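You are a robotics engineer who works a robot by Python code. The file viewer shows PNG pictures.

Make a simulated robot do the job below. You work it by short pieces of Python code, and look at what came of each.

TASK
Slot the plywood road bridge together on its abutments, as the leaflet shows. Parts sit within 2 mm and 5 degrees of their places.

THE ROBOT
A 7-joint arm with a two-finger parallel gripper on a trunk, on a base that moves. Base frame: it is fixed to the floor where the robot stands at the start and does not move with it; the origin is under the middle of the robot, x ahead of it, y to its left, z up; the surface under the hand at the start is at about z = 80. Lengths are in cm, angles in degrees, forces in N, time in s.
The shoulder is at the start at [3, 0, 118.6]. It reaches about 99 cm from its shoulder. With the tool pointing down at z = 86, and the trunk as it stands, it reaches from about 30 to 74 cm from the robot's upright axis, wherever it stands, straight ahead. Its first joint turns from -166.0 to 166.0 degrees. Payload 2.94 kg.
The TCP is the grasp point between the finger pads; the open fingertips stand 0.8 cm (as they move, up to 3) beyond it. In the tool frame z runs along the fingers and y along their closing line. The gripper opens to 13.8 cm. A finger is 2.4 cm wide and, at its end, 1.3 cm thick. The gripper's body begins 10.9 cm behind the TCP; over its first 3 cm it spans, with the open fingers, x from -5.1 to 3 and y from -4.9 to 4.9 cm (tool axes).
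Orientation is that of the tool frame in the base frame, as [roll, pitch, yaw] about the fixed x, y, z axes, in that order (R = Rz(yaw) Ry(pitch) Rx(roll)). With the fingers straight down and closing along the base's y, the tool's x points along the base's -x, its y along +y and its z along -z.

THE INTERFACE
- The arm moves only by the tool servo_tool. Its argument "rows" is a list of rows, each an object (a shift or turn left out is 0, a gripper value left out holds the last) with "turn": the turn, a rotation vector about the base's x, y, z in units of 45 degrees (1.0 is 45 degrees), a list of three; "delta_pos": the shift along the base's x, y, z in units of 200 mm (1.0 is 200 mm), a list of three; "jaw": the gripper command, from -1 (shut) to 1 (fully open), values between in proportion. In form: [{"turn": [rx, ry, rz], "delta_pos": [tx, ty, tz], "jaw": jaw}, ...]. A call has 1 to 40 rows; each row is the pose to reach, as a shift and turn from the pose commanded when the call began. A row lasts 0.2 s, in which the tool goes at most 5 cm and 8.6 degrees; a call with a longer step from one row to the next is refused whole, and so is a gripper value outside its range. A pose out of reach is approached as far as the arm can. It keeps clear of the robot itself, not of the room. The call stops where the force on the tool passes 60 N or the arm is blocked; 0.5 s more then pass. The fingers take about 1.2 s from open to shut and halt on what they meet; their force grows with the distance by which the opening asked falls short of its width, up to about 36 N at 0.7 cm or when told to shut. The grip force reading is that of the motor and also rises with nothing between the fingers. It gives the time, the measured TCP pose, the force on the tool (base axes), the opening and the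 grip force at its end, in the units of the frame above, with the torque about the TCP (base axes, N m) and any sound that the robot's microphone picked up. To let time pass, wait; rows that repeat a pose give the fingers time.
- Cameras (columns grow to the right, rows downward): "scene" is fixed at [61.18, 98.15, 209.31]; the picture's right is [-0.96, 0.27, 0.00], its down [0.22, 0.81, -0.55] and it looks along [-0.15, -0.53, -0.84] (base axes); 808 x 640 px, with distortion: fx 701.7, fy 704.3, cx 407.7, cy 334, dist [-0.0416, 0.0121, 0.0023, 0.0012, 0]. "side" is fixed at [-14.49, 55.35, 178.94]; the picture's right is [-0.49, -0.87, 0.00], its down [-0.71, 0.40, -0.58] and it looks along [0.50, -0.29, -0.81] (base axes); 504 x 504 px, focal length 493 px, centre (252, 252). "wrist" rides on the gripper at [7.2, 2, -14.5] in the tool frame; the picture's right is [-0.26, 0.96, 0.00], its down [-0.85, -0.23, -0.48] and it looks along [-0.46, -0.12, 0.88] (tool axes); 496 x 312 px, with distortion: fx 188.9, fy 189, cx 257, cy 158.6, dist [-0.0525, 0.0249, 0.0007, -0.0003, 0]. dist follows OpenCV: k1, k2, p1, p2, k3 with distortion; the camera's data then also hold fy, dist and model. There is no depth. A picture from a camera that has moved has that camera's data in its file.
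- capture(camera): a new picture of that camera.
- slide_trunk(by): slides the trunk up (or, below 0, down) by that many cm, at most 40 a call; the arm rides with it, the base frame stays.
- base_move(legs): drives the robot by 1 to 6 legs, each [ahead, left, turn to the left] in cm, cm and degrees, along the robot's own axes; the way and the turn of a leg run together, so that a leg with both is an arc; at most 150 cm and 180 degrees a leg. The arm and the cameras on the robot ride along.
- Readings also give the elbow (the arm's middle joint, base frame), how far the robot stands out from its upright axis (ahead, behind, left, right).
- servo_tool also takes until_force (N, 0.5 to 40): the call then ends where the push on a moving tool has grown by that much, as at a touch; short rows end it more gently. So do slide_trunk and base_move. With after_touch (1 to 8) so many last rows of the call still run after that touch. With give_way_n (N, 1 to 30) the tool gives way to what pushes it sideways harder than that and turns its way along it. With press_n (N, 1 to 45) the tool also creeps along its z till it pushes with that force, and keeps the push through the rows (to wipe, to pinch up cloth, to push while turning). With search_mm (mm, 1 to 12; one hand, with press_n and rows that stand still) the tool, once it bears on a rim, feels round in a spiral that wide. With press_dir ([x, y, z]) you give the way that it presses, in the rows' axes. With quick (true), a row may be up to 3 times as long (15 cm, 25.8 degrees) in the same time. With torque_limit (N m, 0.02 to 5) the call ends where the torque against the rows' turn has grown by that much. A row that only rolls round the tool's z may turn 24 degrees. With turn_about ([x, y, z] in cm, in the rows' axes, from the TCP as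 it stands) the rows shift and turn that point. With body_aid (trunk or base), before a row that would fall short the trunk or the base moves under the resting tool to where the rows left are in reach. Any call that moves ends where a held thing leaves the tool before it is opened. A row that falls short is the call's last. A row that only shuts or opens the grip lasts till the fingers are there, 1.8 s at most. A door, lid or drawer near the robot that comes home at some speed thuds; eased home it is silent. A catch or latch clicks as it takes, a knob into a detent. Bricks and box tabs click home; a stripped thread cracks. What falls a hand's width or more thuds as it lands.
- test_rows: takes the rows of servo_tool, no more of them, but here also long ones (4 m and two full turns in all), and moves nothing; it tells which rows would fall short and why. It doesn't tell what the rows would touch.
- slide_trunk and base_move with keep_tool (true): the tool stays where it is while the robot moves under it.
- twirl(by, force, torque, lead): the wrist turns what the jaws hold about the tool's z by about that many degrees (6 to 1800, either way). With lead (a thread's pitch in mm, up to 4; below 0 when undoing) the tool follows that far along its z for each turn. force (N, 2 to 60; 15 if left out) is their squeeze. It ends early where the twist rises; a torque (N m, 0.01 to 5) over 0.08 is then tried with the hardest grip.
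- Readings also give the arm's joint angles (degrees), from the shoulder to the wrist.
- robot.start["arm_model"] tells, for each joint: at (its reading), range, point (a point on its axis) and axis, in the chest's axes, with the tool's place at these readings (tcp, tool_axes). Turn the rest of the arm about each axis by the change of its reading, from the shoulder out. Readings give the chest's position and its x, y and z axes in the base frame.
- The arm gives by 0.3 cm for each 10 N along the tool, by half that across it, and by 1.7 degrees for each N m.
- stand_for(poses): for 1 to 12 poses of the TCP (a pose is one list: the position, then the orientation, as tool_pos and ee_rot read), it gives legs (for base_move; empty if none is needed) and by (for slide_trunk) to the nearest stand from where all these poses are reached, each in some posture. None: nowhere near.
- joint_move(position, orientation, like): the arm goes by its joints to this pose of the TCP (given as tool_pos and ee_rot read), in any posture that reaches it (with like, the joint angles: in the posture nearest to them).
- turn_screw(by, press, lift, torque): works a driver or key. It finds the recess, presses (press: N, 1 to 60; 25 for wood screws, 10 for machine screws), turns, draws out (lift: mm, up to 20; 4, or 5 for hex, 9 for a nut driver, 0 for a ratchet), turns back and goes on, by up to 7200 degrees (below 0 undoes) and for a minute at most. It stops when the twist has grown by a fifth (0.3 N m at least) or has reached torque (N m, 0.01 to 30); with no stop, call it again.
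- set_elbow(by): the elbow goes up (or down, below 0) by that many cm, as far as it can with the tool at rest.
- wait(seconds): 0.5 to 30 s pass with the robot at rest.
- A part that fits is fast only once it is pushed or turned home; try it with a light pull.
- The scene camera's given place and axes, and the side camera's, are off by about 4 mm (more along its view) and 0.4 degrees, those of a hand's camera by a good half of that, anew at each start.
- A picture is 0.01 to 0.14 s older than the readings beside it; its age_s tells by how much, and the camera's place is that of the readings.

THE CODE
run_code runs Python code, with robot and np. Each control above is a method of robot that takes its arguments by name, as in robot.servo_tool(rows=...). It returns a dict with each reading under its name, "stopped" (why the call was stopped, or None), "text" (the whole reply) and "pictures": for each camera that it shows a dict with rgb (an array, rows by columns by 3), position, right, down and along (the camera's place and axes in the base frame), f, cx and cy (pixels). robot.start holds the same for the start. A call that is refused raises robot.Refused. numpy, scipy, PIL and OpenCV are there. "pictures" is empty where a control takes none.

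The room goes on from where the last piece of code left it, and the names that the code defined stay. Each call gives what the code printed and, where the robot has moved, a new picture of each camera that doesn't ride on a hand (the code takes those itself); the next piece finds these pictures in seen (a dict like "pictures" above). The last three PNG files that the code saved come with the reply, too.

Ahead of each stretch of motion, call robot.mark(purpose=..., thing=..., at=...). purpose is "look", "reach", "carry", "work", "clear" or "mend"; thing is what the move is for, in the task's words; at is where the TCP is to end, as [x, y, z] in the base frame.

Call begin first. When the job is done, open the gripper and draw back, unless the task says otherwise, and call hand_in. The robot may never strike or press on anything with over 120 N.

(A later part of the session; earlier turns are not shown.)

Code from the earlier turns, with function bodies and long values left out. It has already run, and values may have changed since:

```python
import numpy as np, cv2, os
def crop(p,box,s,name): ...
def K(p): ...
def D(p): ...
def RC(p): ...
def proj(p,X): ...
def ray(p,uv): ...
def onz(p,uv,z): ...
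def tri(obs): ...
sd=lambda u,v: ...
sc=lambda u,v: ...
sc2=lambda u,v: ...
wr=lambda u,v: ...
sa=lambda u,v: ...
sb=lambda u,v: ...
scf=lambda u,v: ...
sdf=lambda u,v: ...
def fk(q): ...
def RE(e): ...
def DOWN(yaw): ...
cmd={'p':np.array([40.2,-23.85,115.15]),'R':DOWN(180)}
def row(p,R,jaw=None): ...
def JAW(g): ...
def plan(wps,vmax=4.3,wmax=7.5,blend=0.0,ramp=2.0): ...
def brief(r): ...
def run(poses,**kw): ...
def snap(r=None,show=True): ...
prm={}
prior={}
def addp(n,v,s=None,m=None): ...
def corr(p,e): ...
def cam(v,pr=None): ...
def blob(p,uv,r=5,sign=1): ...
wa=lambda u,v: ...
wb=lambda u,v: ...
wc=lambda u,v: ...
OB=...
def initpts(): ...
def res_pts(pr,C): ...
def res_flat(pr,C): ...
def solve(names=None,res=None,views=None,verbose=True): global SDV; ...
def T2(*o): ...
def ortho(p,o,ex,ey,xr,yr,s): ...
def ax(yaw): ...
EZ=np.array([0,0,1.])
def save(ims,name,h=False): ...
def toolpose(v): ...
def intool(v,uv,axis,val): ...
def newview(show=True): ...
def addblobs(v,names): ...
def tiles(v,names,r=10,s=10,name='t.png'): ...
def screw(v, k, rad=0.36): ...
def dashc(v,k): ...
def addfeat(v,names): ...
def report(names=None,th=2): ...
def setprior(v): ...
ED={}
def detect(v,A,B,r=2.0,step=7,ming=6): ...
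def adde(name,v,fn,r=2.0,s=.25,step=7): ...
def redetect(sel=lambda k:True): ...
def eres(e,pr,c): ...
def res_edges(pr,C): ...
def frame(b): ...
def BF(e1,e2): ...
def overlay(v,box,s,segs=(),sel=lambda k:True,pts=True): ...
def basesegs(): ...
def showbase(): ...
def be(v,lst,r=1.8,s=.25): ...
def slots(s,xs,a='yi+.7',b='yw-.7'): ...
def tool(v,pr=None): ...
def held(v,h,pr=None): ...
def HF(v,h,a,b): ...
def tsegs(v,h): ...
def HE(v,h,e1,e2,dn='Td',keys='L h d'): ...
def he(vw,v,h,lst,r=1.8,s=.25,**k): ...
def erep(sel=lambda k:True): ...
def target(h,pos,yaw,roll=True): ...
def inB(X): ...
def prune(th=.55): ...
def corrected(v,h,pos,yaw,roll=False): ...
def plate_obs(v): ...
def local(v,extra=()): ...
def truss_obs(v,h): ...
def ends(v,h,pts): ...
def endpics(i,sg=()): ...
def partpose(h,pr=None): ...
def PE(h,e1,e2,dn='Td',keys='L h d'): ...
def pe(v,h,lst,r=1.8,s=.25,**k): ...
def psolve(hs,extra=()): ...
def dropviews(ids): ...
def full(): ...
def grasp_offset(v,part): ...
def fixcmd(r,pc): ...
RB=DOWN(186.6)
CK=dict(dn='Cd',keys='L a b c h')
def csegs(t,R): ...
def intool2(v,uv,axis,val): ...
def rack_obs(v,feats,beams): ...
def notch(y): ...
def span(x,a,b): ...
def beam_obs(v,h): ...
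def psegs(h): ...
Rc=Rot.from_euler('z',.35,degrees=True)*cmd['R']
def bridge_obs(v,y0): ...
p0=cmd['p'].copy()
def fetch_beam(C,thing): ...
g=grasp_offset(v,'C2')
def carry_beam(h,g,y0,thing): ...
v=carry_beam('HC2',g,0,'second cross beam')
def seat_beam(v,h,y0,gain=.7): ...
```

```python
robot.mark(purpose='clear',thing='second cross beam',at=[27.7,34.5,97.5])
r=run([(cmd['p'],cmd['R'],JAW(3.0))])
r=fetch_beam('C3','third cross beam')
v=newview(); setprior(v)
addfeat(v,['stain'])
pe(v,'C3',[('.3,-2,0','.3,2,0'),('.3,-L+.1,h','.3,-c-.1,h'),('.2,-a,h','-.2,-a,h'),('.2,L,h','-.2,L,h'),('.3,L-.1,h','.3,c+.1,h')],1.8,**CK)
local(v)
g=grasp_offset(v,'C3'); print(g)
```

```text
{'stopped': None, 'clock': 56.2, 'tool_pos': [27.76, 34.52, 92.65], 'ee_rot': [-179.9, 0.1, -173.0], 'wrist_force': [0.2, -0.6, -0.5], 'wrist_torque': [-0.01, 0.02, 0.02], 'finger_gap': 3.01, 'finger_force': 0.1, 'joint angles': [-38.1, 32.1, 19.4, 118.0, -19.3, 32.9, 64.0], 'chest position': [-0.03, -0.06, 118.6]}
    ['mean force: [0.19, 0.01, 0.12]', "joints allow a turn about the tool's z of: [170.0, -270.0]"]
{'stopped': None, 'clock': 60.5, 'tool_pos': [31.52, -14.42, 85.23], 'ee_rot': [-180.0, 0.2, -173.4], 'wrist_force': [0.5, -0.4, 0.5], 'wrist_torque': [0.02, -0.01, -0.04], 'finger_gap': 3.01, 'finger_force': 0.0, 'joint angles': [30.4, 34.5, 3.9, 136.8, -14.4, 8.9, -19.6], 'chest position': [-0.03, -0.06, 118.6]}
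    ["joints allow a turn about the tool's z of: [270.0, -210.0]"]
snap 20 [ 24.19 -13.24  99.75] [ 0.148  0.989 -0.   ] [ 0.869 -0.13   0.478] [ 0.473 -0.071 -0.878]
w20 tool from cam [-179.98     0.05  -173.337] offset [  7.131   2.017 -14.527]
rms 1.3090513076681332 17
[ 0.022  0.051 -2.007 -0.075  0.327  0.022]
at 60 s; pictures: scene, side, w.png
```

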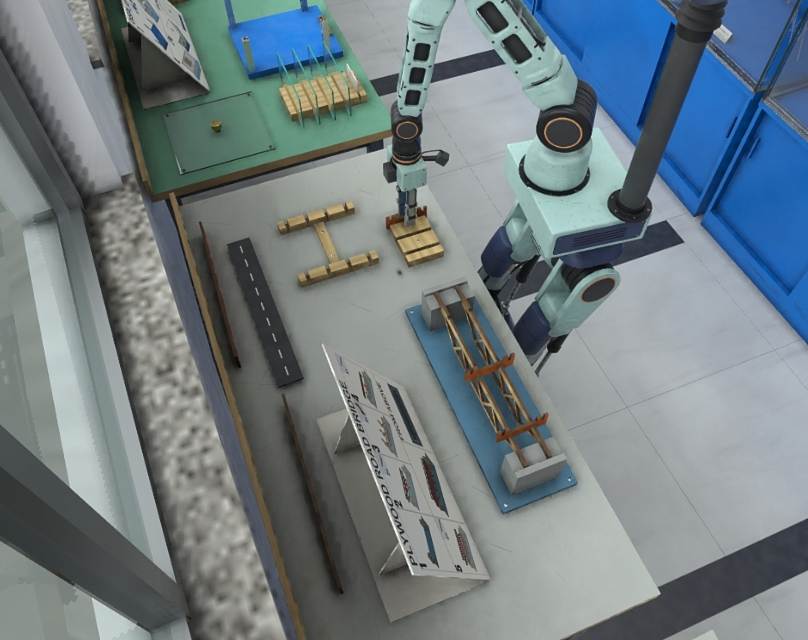

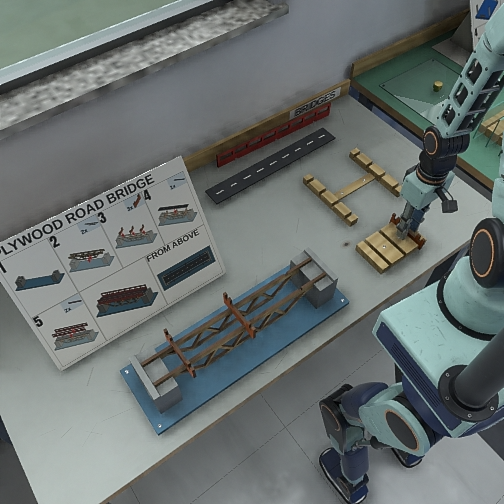

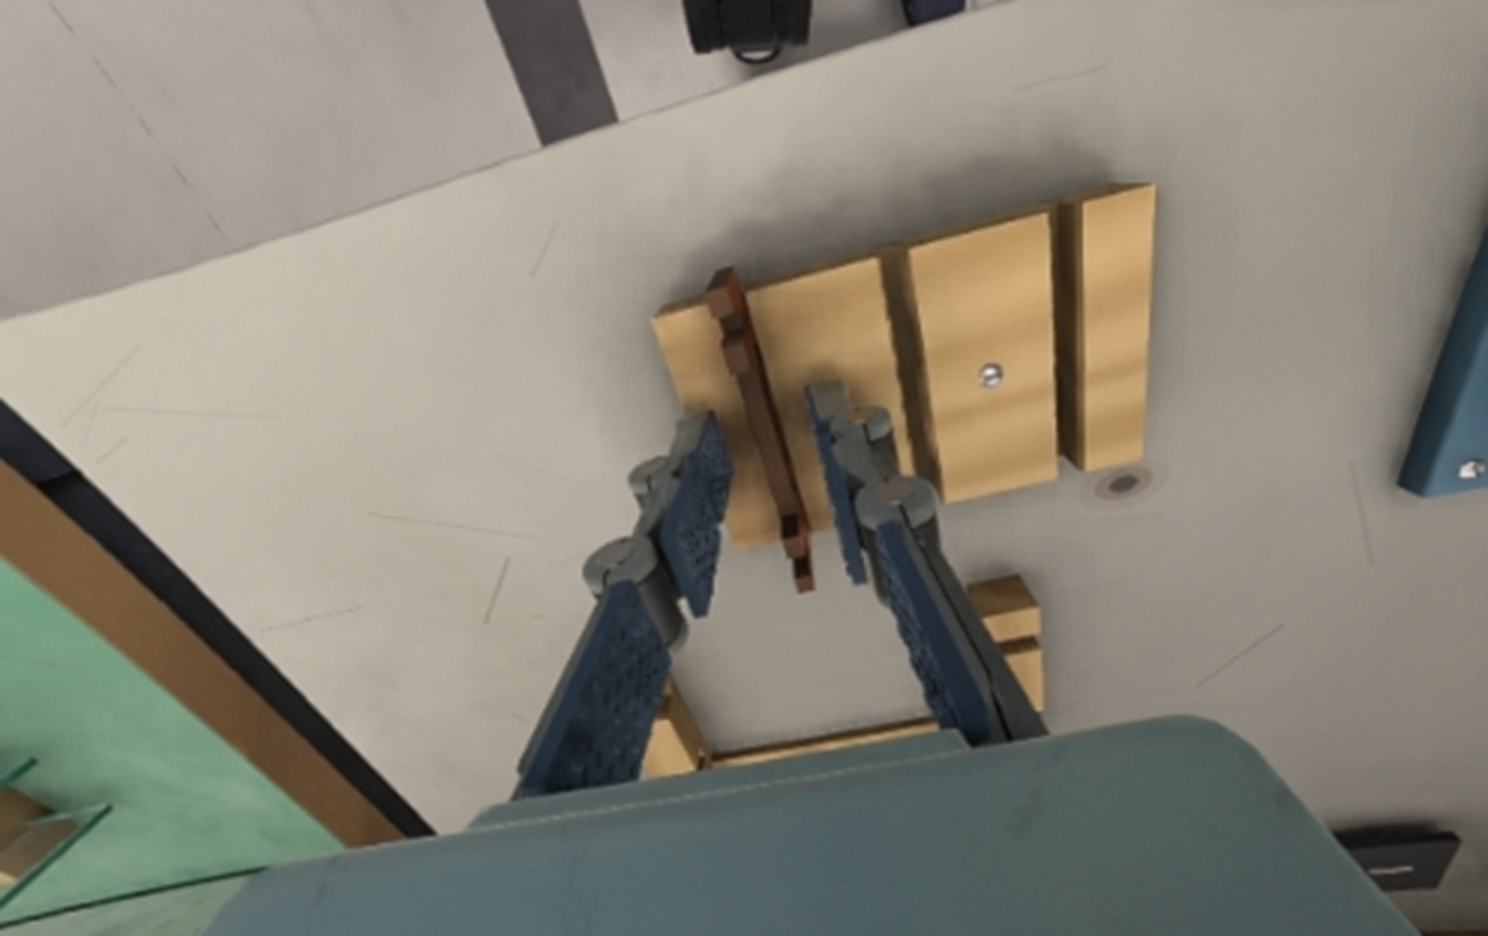

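```python
OB[:]=[o for o in OB if o[1]!='w20']; dropviews([20])
v=carry_beam('HC3',g,-14,'third cross beam')
```

```text
{'stopped': None, 'clock': 61.2, 'tool_pos': [31.5, -14.41, 85.23], 'ee_rot': [179.9, 0.2, -173.4], 'wrist_force': [-0.4, 0.0, -0.1], 'wrist_torque': [-0.02, -0.02, -0.01], 'finger_gap': 0.61, 'finger_force': 34.8, 'joint angles': [30.4, 34.5, 3.9, 136.8, -14.4, 8.9, -19.6], 'chest position': [-0.03, -0.06, 118.6]}
    ['mean force: [0.4, -0.01, 0.1]', "joints allow a turn about the tool's z of: [270.0, -210.0]"]
[29.458 20.646 92.547]
{'stopped': None, 'clock': 64.5, 'tool_pos': [29.45, 20.65, 94.97], 'ee_rot': [179.9, 0.2, -173.4], 'wrist_force': [-0.4, -0.7, -1.4], 'wrist_torque': [-0.01, -0.02, 0.02], 'finger_gap': 0.61, 'finger_force': 35.3, 'joint angles': [-17.3, 19.7, 22.7, 134.7, -16.3, 27.9, 46.8], 'chest position': [-0.03, -0.06, 118.61]}
    ["joints allow a turn about the tool's z of: [200.0, -270.0]"]
snap 21 [ 21.97  21.84 109.54] [0.149 0.989 0.   ] [ 0.869 -0.131  0.477] [ 0.471 -0.071 -0.879]
w21 tool from cam [ 179.983   -0.055 -173.4  ] offset [  7.308   2.046 -14.562]
rms 0.5382148401458455 81
rms 0.4128996811759162 78
rms 0.41394418813284783 90
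rms 0.3322198513886777 89
[-0.007  0.082 -2.008 -0.047  0.068 -0.001]
pts [  2.309 -13.99   90.531] [ -2.491 -13.986  90.534] 
 tool [29.361 20.624 94.941] [ 179.971    0.016 -173.423] cmd [29.458 20.646 95.047] [-180.       0.075 -173.172]
at 64 s; pictures: scene, side, w.png, a.png
```

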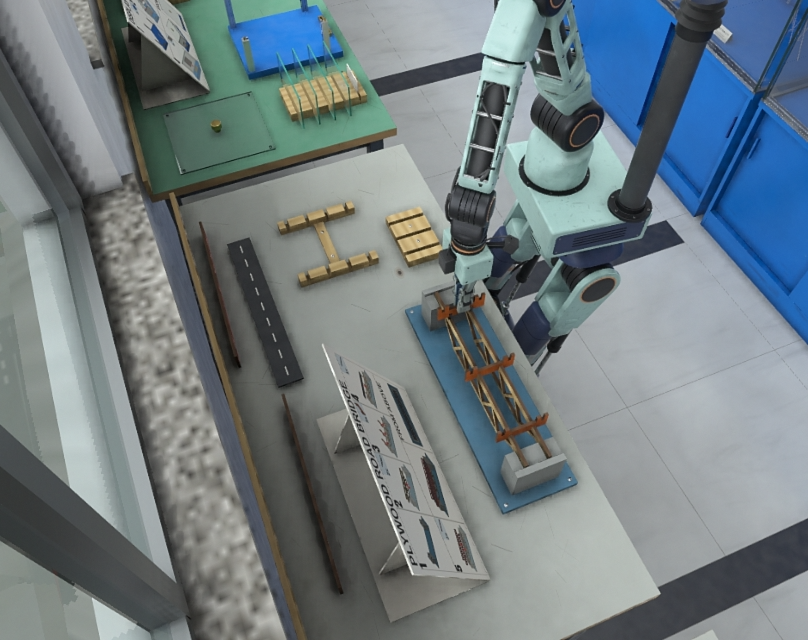

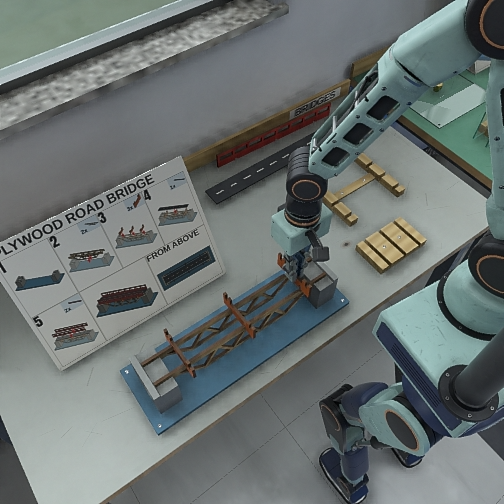

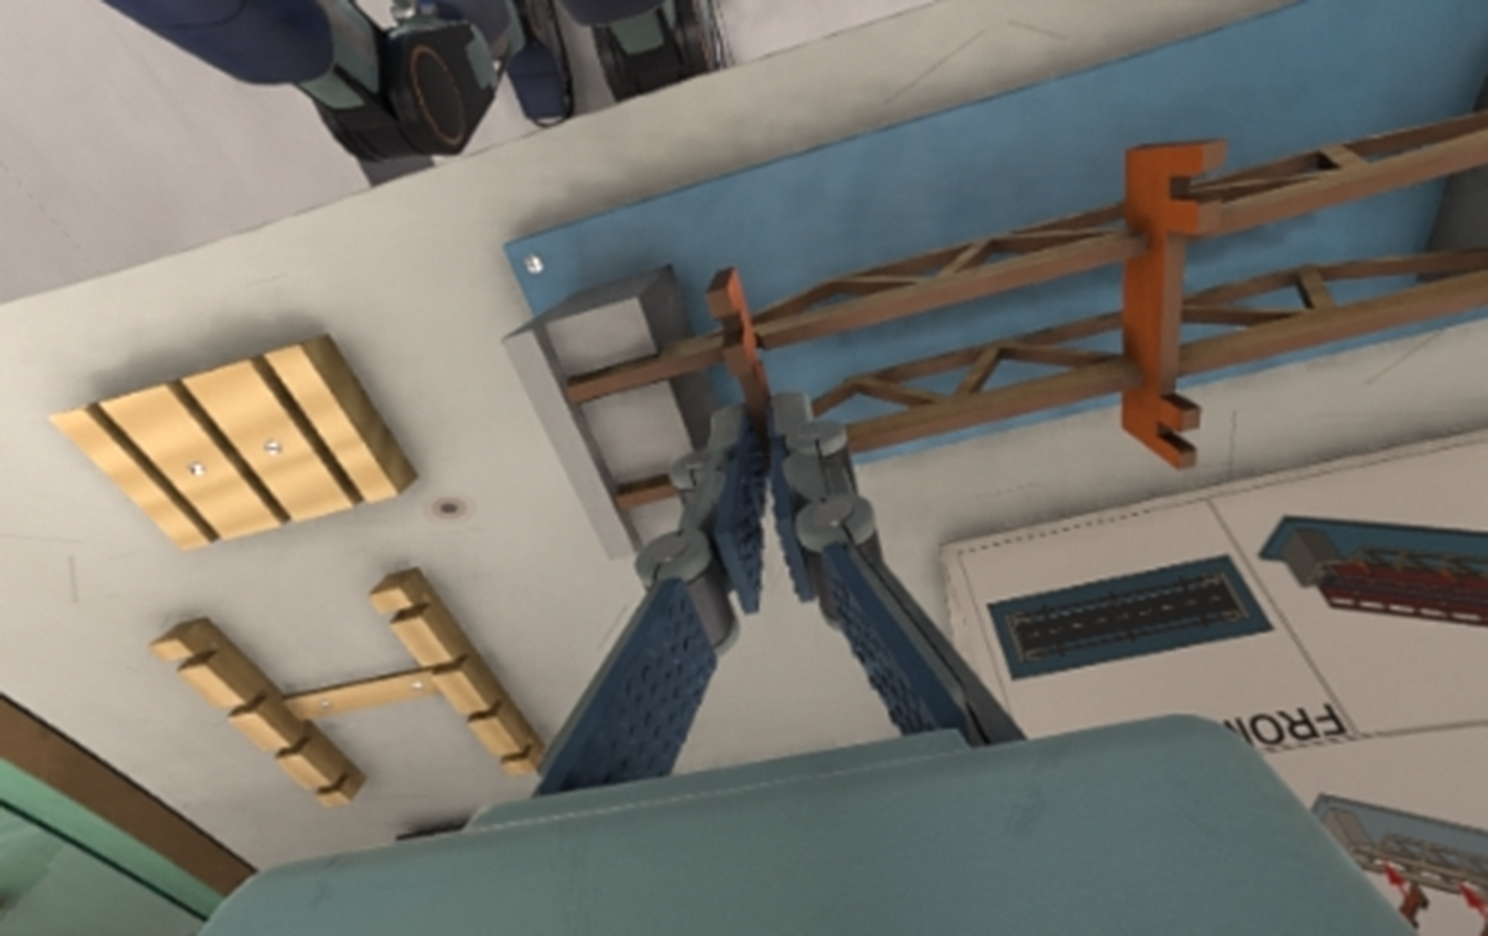

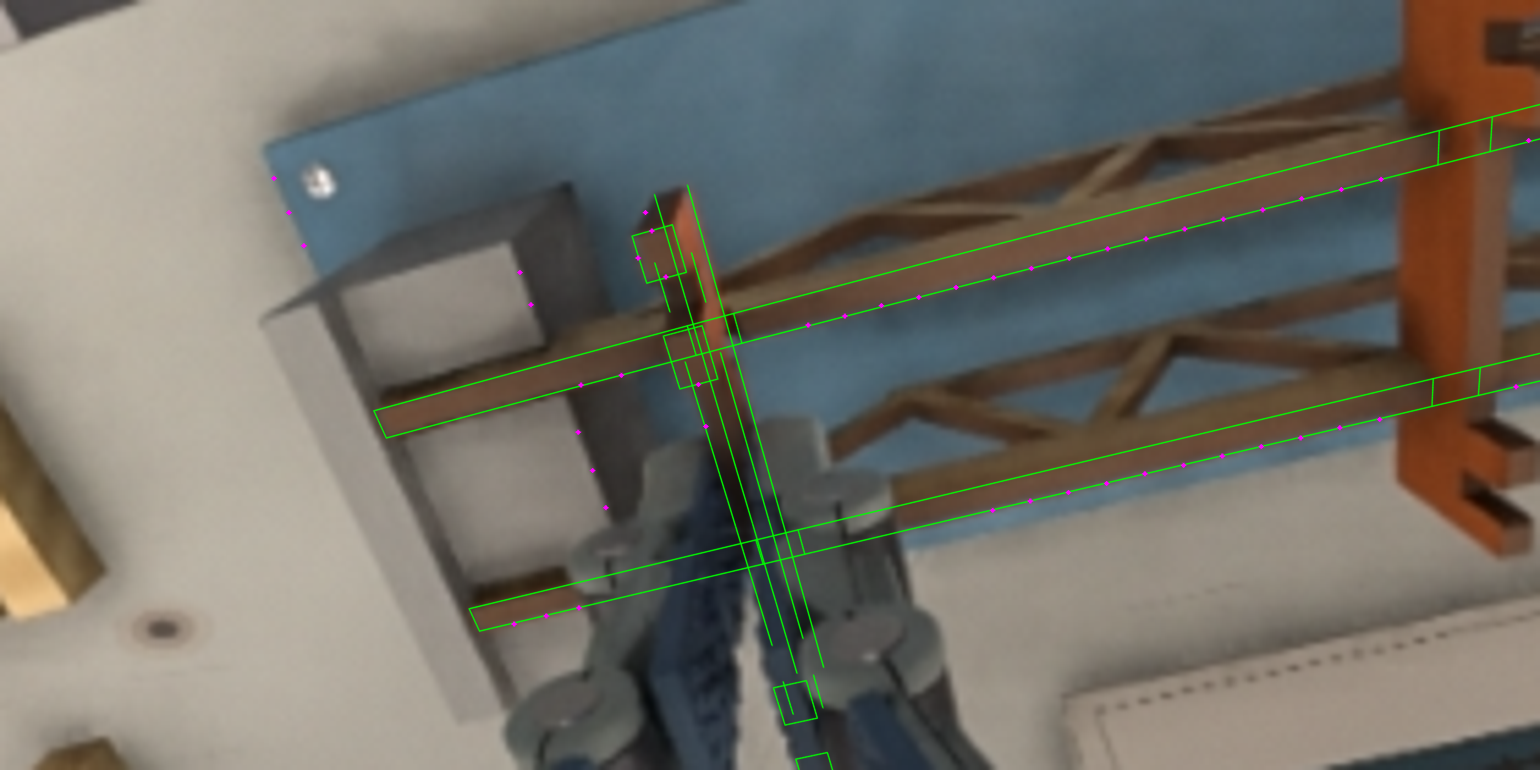

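```python
z=seat_beam('w21','HC3',-14)
ds=np.array([prm[f'dash{i}'] for i in range(9)]); print(ds)
c=ds.mean(0); d=ds[-1]-ds[0]; yaw=np.degrees(np.arctan2(-d[0],d[1])); print(c,yaw)
DK=dict(dn='Dd',keys='w L t')
addp('Dd',[2.75,21,.5],[.3,.5,.3]); addp('DK',[*c,0,0,yaw],[1,1,.05,.03,.1,1])
for v in ['w1','w2','w9']: pe(v,'DK',[('w,-20.5,0','w,-3,0'),('2.3,-L,0','-2.3,-L,0')],2,**DK)
pe('w4','DK',[('w,3,0','w,20.5,0'),('2.3,L,0','-2.3,L,0')],2,**DK)
pe('side','DK',[('w,-20,0','w,20.5,0'),('2.3,-L,0','-2.3,-L,0')],2,**DK)
pe('scene','DK',[('w,-20,0','w,20.5,0'),('2.3,-L,0','-2.3,-L,0')],2,**DK)
for v in ['w2','w9']: pe(v,'DK',[('-w,-20.5,-t','-w,-10,-t')],2,**DK)
pe('w4','DK',[('-w,10,-t','-w,20,-t')],2,**DK)
pe('scene','DK',[('-w,-20,-t','-w,20,-t')],2,**DK)
psolve(['DK'],['Dd']); print(prm['DK'],prm['Dd'],SDV['Dd']); erep(lambda k:k[0][:2]=='DK')
n_,l_=ax(prm['DK'][5]); c=prm['DK'][:3].copy()
gam=lambda i,g=.6:np.clip(255*(i/255.)**g,0,255).astype('u1')
save([gam(ortho(cam(v),np.r_[(c-n_*prm['Dd'][0])[:2],0],l_,EZ,(-23,23),(78.5,83),32)) for v in ['w0','w2','w4','w14','side']],'a.png')
save([gam(overlay('w4',(25,220,165,312),10))],'b.png')
```

```text
{'stopped': "stopped in row 11: the force on the tool changed by as much as was asked; the commanded pose now lies on the row's line, as far along as the tool got", 'clock': 67.1, 'tool_pos': [29.5, 20.67, 92.56], 'ee_rot': [179.9, 0.2, -173.4], 'wrist_force': [-0.1, 0.6, 1.8], 'wrist_torque': [0.02, -0.01, 0.02], 'finger_gap': 0.61, 'finger_force': 35.2, 'joint angles': [-20.0, 23.4, 19.8, 134.8, -19.4, 24.2, 49.4], 'chest position': [-0.03, -0.06, 118.6]}
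    ["joints allow a turn about the tool's z of: [200.0, -270.0]", "stopped in row 11: the force on the tool changed by as much as was asked; the commanded pose now lies on the row's line, as far along as the tool got"]
snap 22 [ 22.11  21.79 107.24] [ 0.149  0.989 -0.001] [ 0.869 -0.13   0.477] [ 0.472 -0.072 -0.879]
w22 tool from cam [-179.945   -0.019 -173.36 ] offset [  7.216   1.953 -14.68 ]
rms 0.36554099263799067 84
rms 0.3250228979218072 83
rms 0.32171286446045544 95
[-0.007  0.091 -2.073  0.081  0.23   0.01 ]
pts [  2.402 -13.975  90.504] [ -2.398 -13.975  90.494] 
 tool [29.44  20.652 92.572] [-179.994    0.03  -173.382] cmd [29.5  20.65 92.56] [-180.       0.075 -173.172]
[[ 71.7   -16.37   81.171]
 [ 71.104 -11.917  81.171]
 [ 70.508  -7.463  81.168]
 [ 69.904  -3.002  81.171]
 [ 69.281   1.482  81.172]
 [ 68.684   5.94   81.171]
 [ 68.079  10.396  81.171]
 [ 67.482  14.851  81.169]
 [ 66.881  19.322  81.17 ]]
[69.292  1.471 81.171] 7.68972231756432
rms 0.6764648944658719 173
[69.286  1.471 81.089 -0.005  0.023  7.599] [ 2.833 20.997 -0.   ] [0.017 0.014 0.047]
('DK:w,-20.5,0|w,-3,0', 'w1') 14 0.0 0.04
('DK:2.3,-L,0|-2.3,-L,0', 'w1') 4 -0.07 0.04
('DK:w,-20.5,0|w,-3,0', 'w2') 19 0.0 0.04
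('DK:2.3,-L,0|-2.3,-L,0', 'w2') 5 0.06 0.07
('DK:w,-20.5,0|w,-3,0', 'w9') 19 -0.06 0.09
('DK:2.3,-L,0|-2.3,-L,0', 'w9') 5 -0.01 0.1
('DK:w,3,0|w,20.5,0', 'w4') 15 0.18 0.06
('DK:2.3,L,0|-2.3,L,0', 'w4') 3 -0.0 0.03
('DK:w,-20,0|w,20.5,0', 'side') 18 0.11 0.07
('DK:2.3,-L,0|-2.3,-L,0', 'side') 2 -0.01 0.0
('DK:w,-20,0|w,20.5,0', 'scene') 10 -0.15 0.13
('DK:2.3,-L,0|-2.3,-L,0', 'scene') 3 0.02 0.06
('DK:-w,-20.5,-t|-w,-10,-t', 'w2') 7 -0.21 0.76
('DK:-w,-20.5,-t|-w,-10,-t', 'w9') 13 0.64 0.81
('DK:-w,10,-t|-w,20,-t', 'w4') 7 -0.11 0.04
('DK:-w,-20,-t|-w,20,-t', 'scene') 20 -0.21 0.11
at 67 s; pictures: scene, side, w.png, a.png, b.png
```

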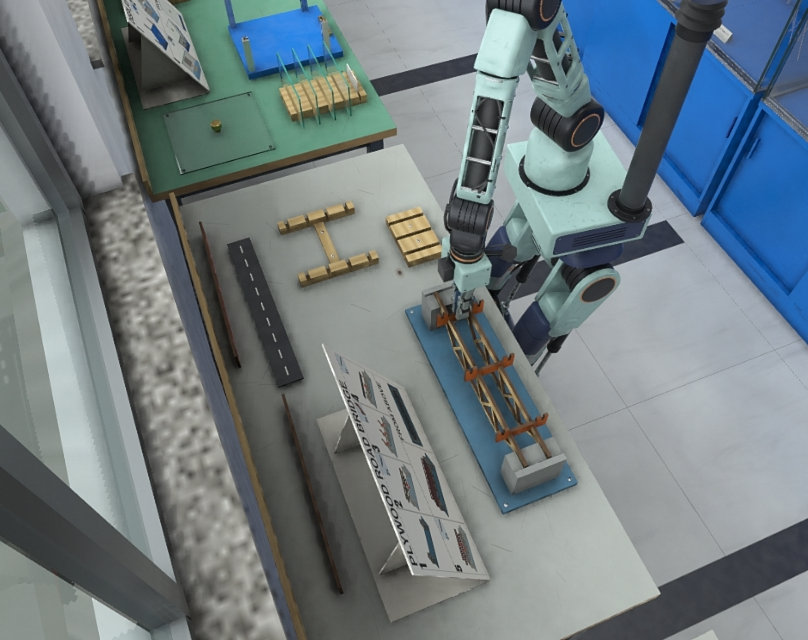

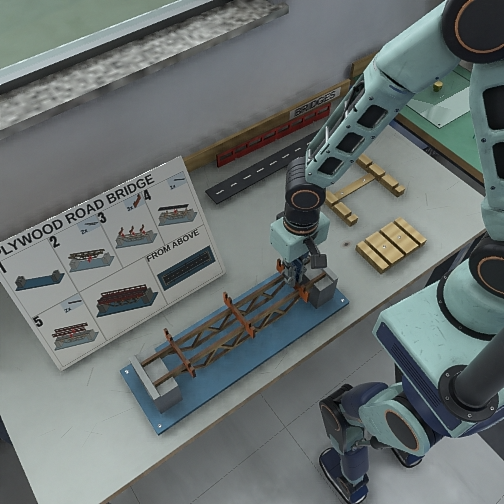

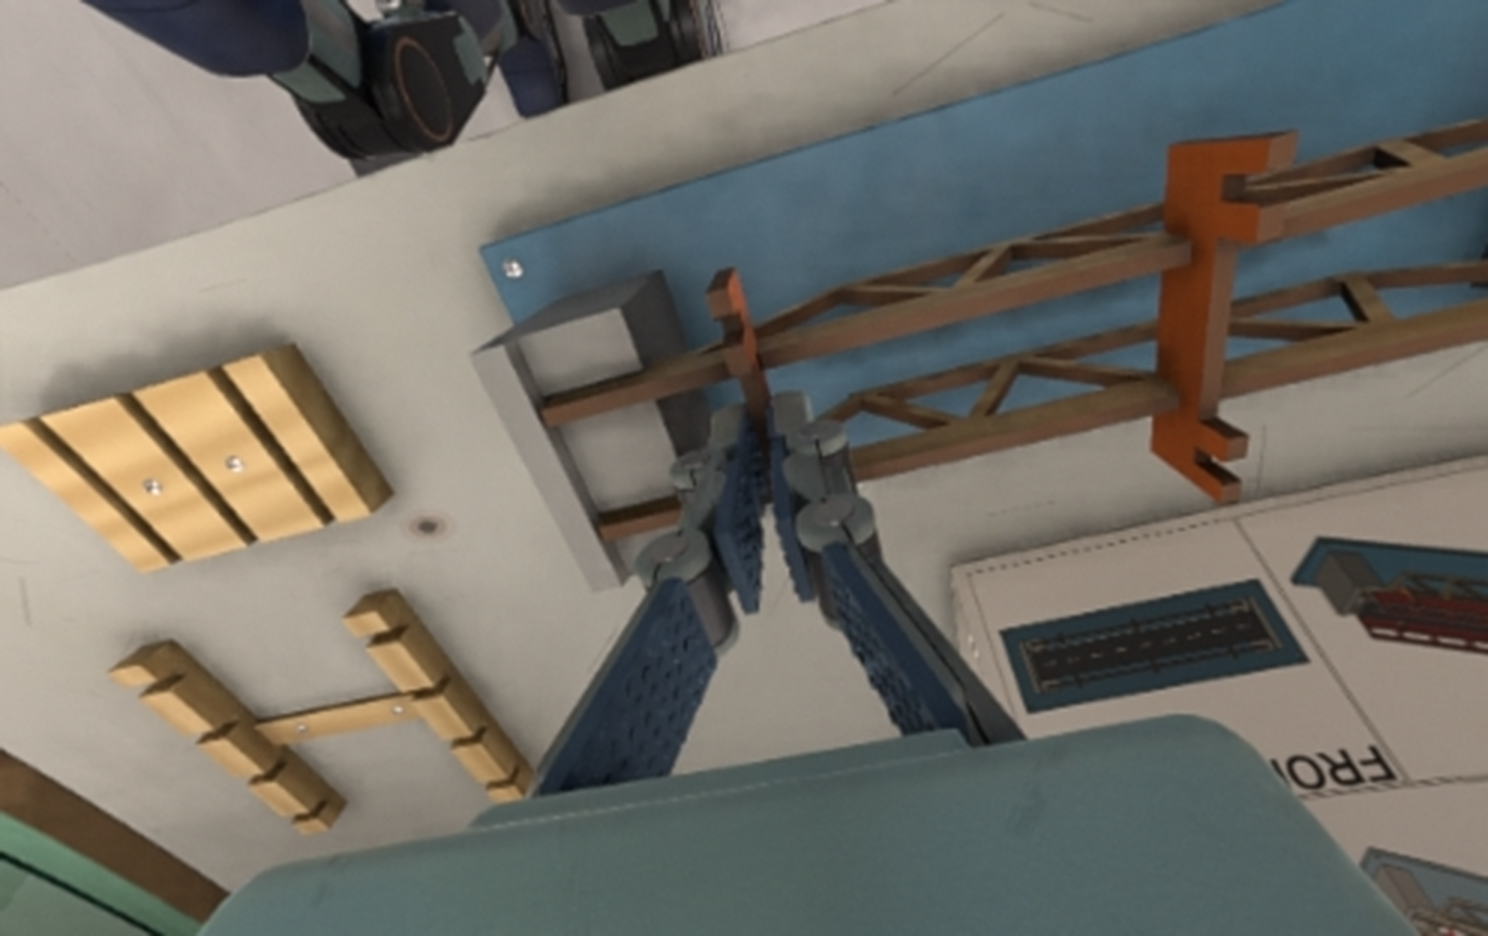

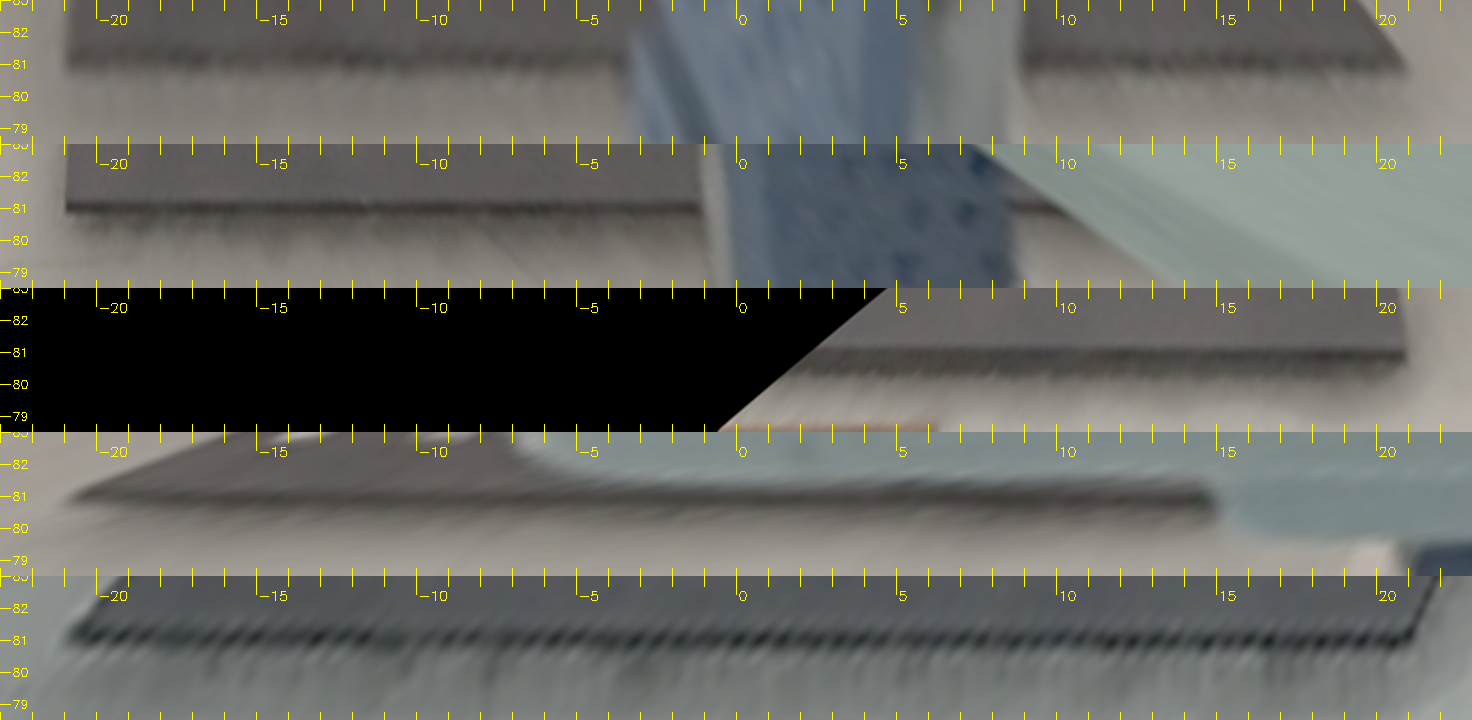

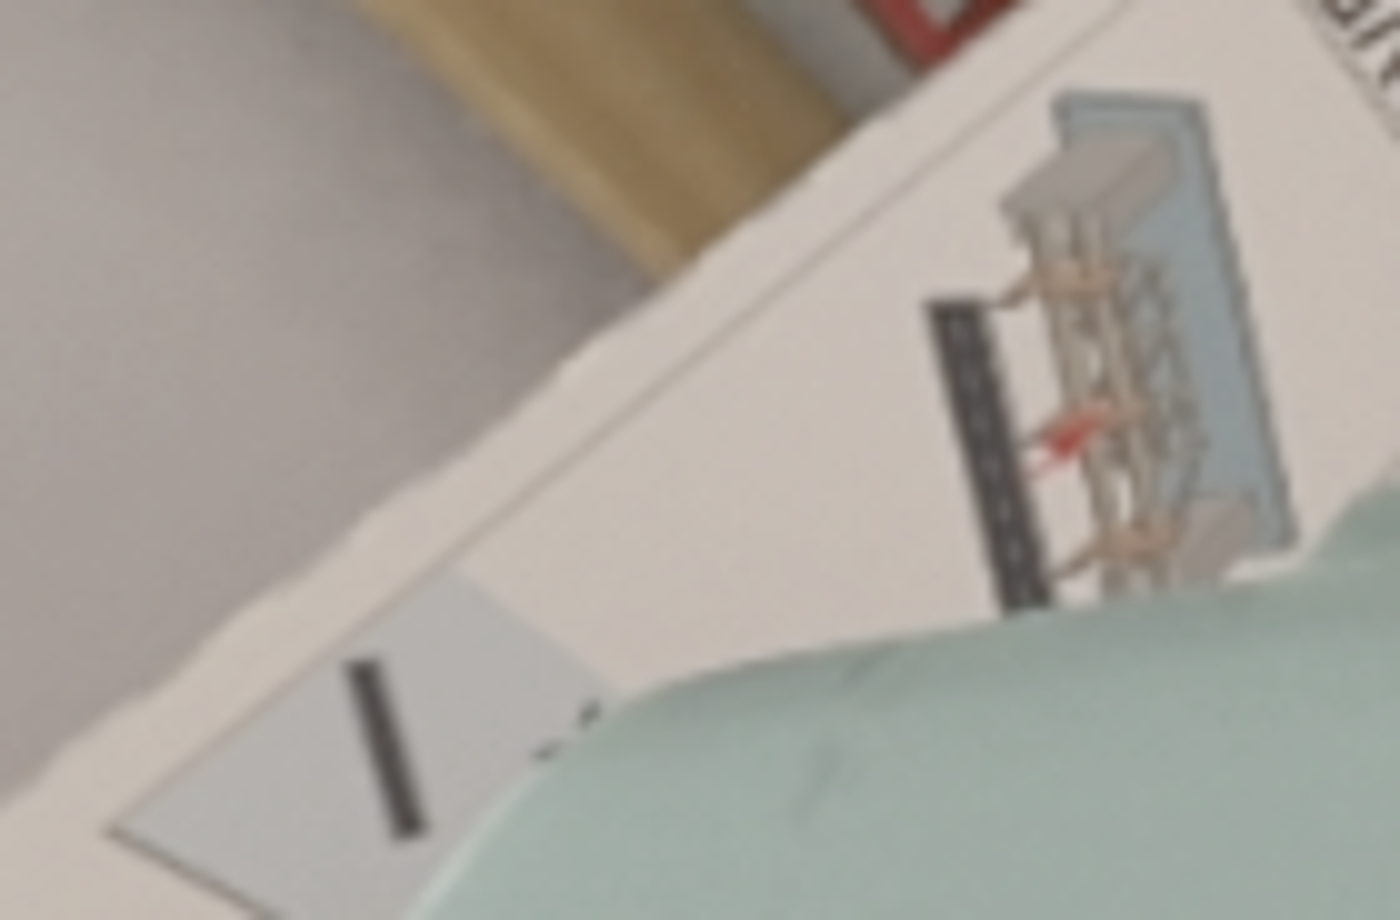

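```python
n_,l_=ax(prm['B'][2]); f=frame(prm['B'])
save([gam(ortho(cam(v),f(0,y-.3,0),n_,EZ,(-6,6),(87.5,93),120),.8) for v,y in [('w19',14.03),('w22',0.02)]],'a.png')
print('R1 -y top',*T2(('side',sd(843,104)[1]),('scene',sc(76,335)[1]),('w0',wr(712,540)[1])))
print('R1 +y top',*T2(('side',sd(163,422)[1]),('scene',sc(258,1010)[1])))
print('R1 -y bot near',*T2(('w1',np.array([251,180])/3),('w9',np.array([128,114])/3),('side',sd(835,180)[1])))
print('R1 +y bot near',*T2(('w4',np.array([41,343])/3),('side',sd(170,494)[1]),('scene',sc(280,1060)[1])))
print('R2 -y top',*T2(('w4',np.array([219,520])/3),('scene',np.array([260+115/5,380+68/5])),('w0',wr(1151,378)[1])))
print('R2 -y bot',*T2(('w4',np.array([277,484])/3),('w0',wr(1116,358)[1])))
print('R2 +y top',onz(cam('scene'),(260+401/5,380+1043/5),84.5),onz(cam('scene'),(260+408/5,380+1069/5),80))
```

```text
R1 -y top [ 79.931 -24.752  84.294] [ 0.2  0.5 -0.1 -0.   0.1  0.4]
R1 +y top [76.314 15.243 84.494] [-0.2  0.3 -0.2 -0.4]
R1 -y bot near [ 79.477 -24.558  80.129] [-0.1 -0.3 -0.1  0.5  0.   0.1]
R1 +y bot near [76.213 15.189 80.118] [-0.1 -0.2 -0.2  0.   0.1 -0.1]
R2 -y top [68.412 26.471 84.523] [-0.8 -0.2 -0.4  0.2  0.3 -0.6]
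R2 -y bot [68.092 26.491 80.084] [-0.3  0.3 -0.2 -0.2]
R2 +y top [65.196 66.544 84.5  ] [65.295 66.35  80.   ]
at 67 s; pictures: a.png
```

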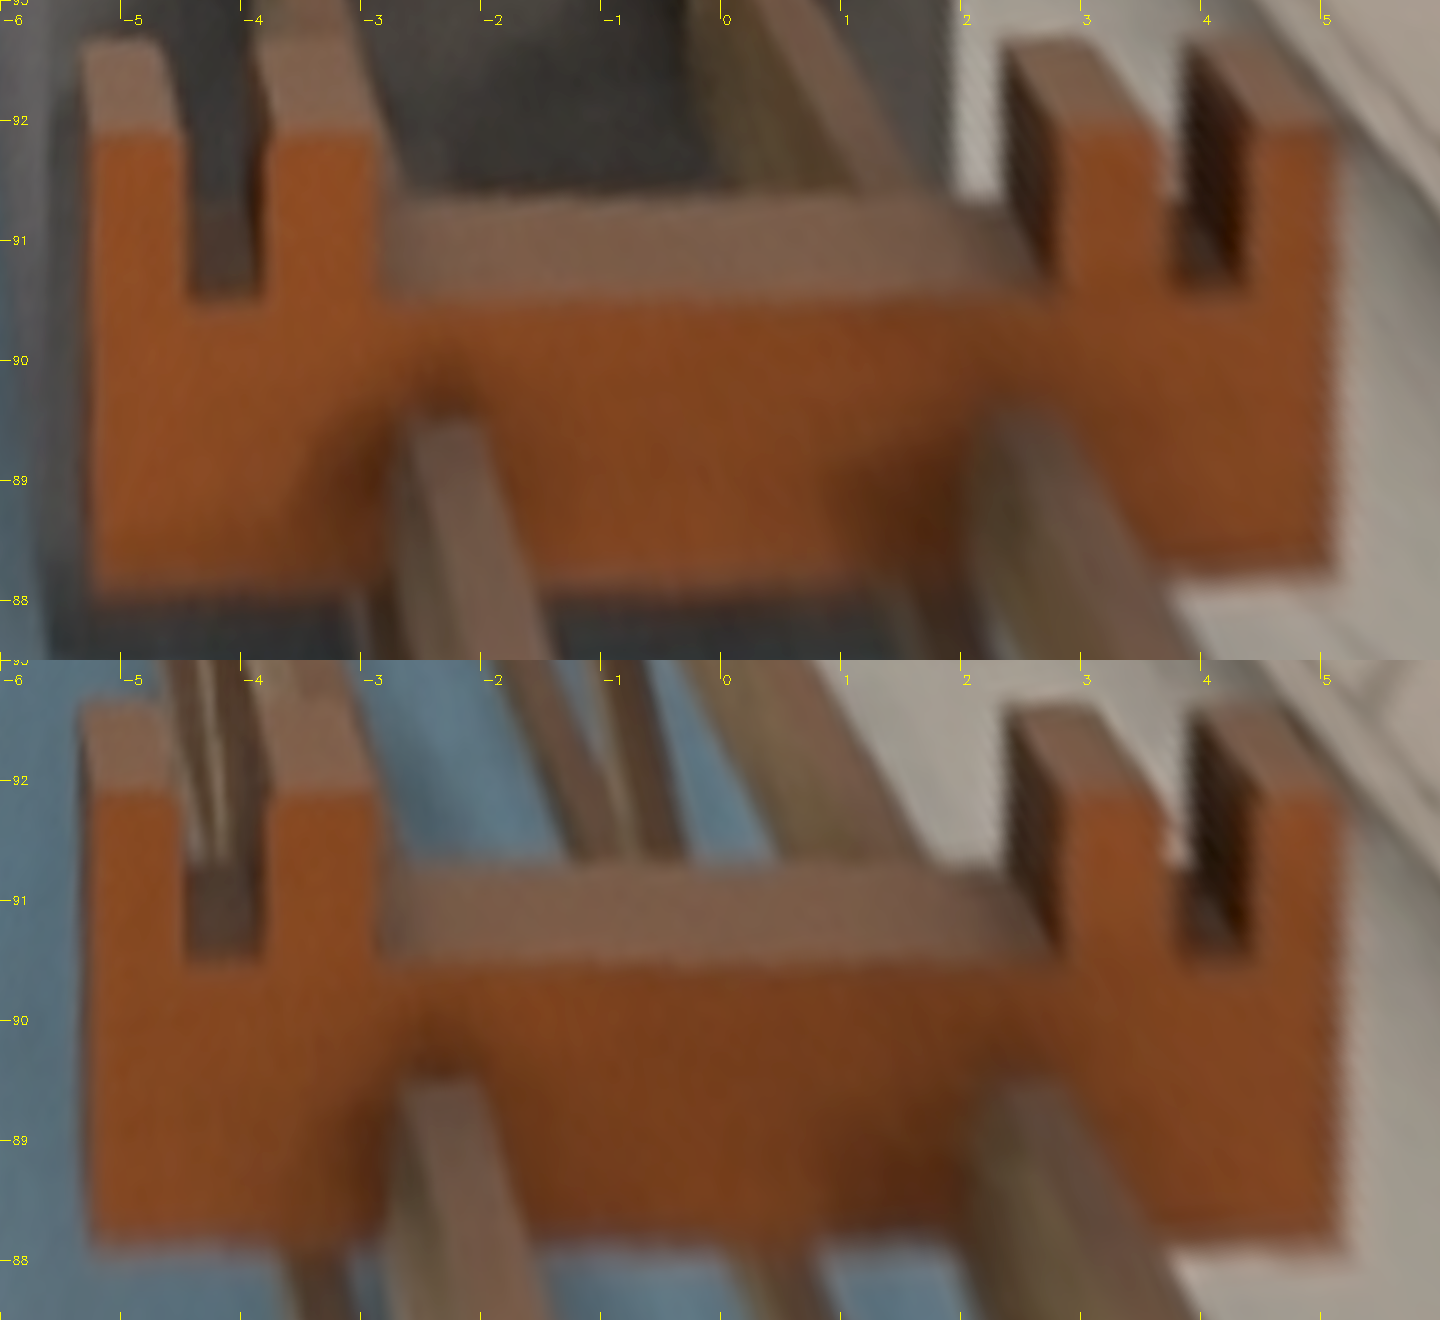

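```python
for k in [k for k in ED if k[0].startswith('DK:-w')]: ED.pop(k)
prm['Dd'][:]=[2.8,21,.4]; prior['Dd']=(np.array([2.8,21,.4]),np.array([.02,.05,.05]))
psolve(['DK']); print(prm['DK'])
robot.mark(purpose='clear',thing='third cross beam',at=[29.5,20.65,97.5])
r=run([(cmd['p'],cmd['R'],JAW(3.0))])
nd,ld=ax(prm['DK'][5]); pg=prm['DK'][:3]+ld*2.6; pg[2]=83.25; RD=DOWN(270+prm['DK'][5]+.04)
robot.mark(purpose='reach',thing='deck',at=list(map(float,pg)))
ps_=plan([(cmd['p']+EZ*5,cmd['R']),(pg+EZ*9,RD,JAW(7.5)),(pg+EZ*2.0,RD)],vmax=4.3,blend=0.8,ramp=3)
ps_+=[(pg+EZ*1.5,RD,None)]
t=robot.test_rows(rows=[row(*p) for p in ps_]); assert 'every row' in t['text'],t['text']
r=run(ps_); v=newview(); setprior(v)
```

```text
rms 0.24532043609507828 123
[69.314  1.477 81.085 -0.002  0.018  7.675]
{'stopped': None, 'clock': 67.9, 'tool_pos': [29.49, 20.66, 92.56], 'ee_rot': [179.9, 0.2, -173.4], 'wrist_force': [-0.1, -0.2, -0.2], 'wrist_torque': [-0.04, 0.01, 0.0], 'finger_gap': 3.0, 'finger_force': 0.0, 'joint angles': [-20.0, 23.4, 19.8, 134.8, -19.4, 24.2, 49.4], 'chest position': [-0.03, -0.06, 118.61]}
    ['mean force: [0.19, -0.12, 0.07]', "joints allow a turn about the tool's z of: [200.0, -270.0]"]
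{'stopped': None, 'clock': 72.2, 'tool_pos': [69.0, 4.07, 84.74], 'ee_rot': [-180.0, -0.2, -82.5], 'wrist_force': [-0.3, -0.9, -0.3], 'wrist_torque': [-0.03, -0.01, 0.0], 'finger_gap': 7.43, 'finger_force': 0.0, 'joint angles': [10.4, 73.5, 33.2, 53.3, -36.8, 61.8, -78.0], 'chest position': [-0.03, 0.05, 118.74]}
    ["joints allow a turn about the tool's z of: [280.0, -100.0]"]
snap 23 [67.99 -3.26 99.48] [-0.991  0.133 -0.001] [0.117 0.873 0.473] [ 0.063  0.469 -0.881]
w23 tool from cam [179.964  -0.264 -82.43 ] offset [  7.201   1.976 -14.706]
at 72 s; pictures: scene, side, w.png
```

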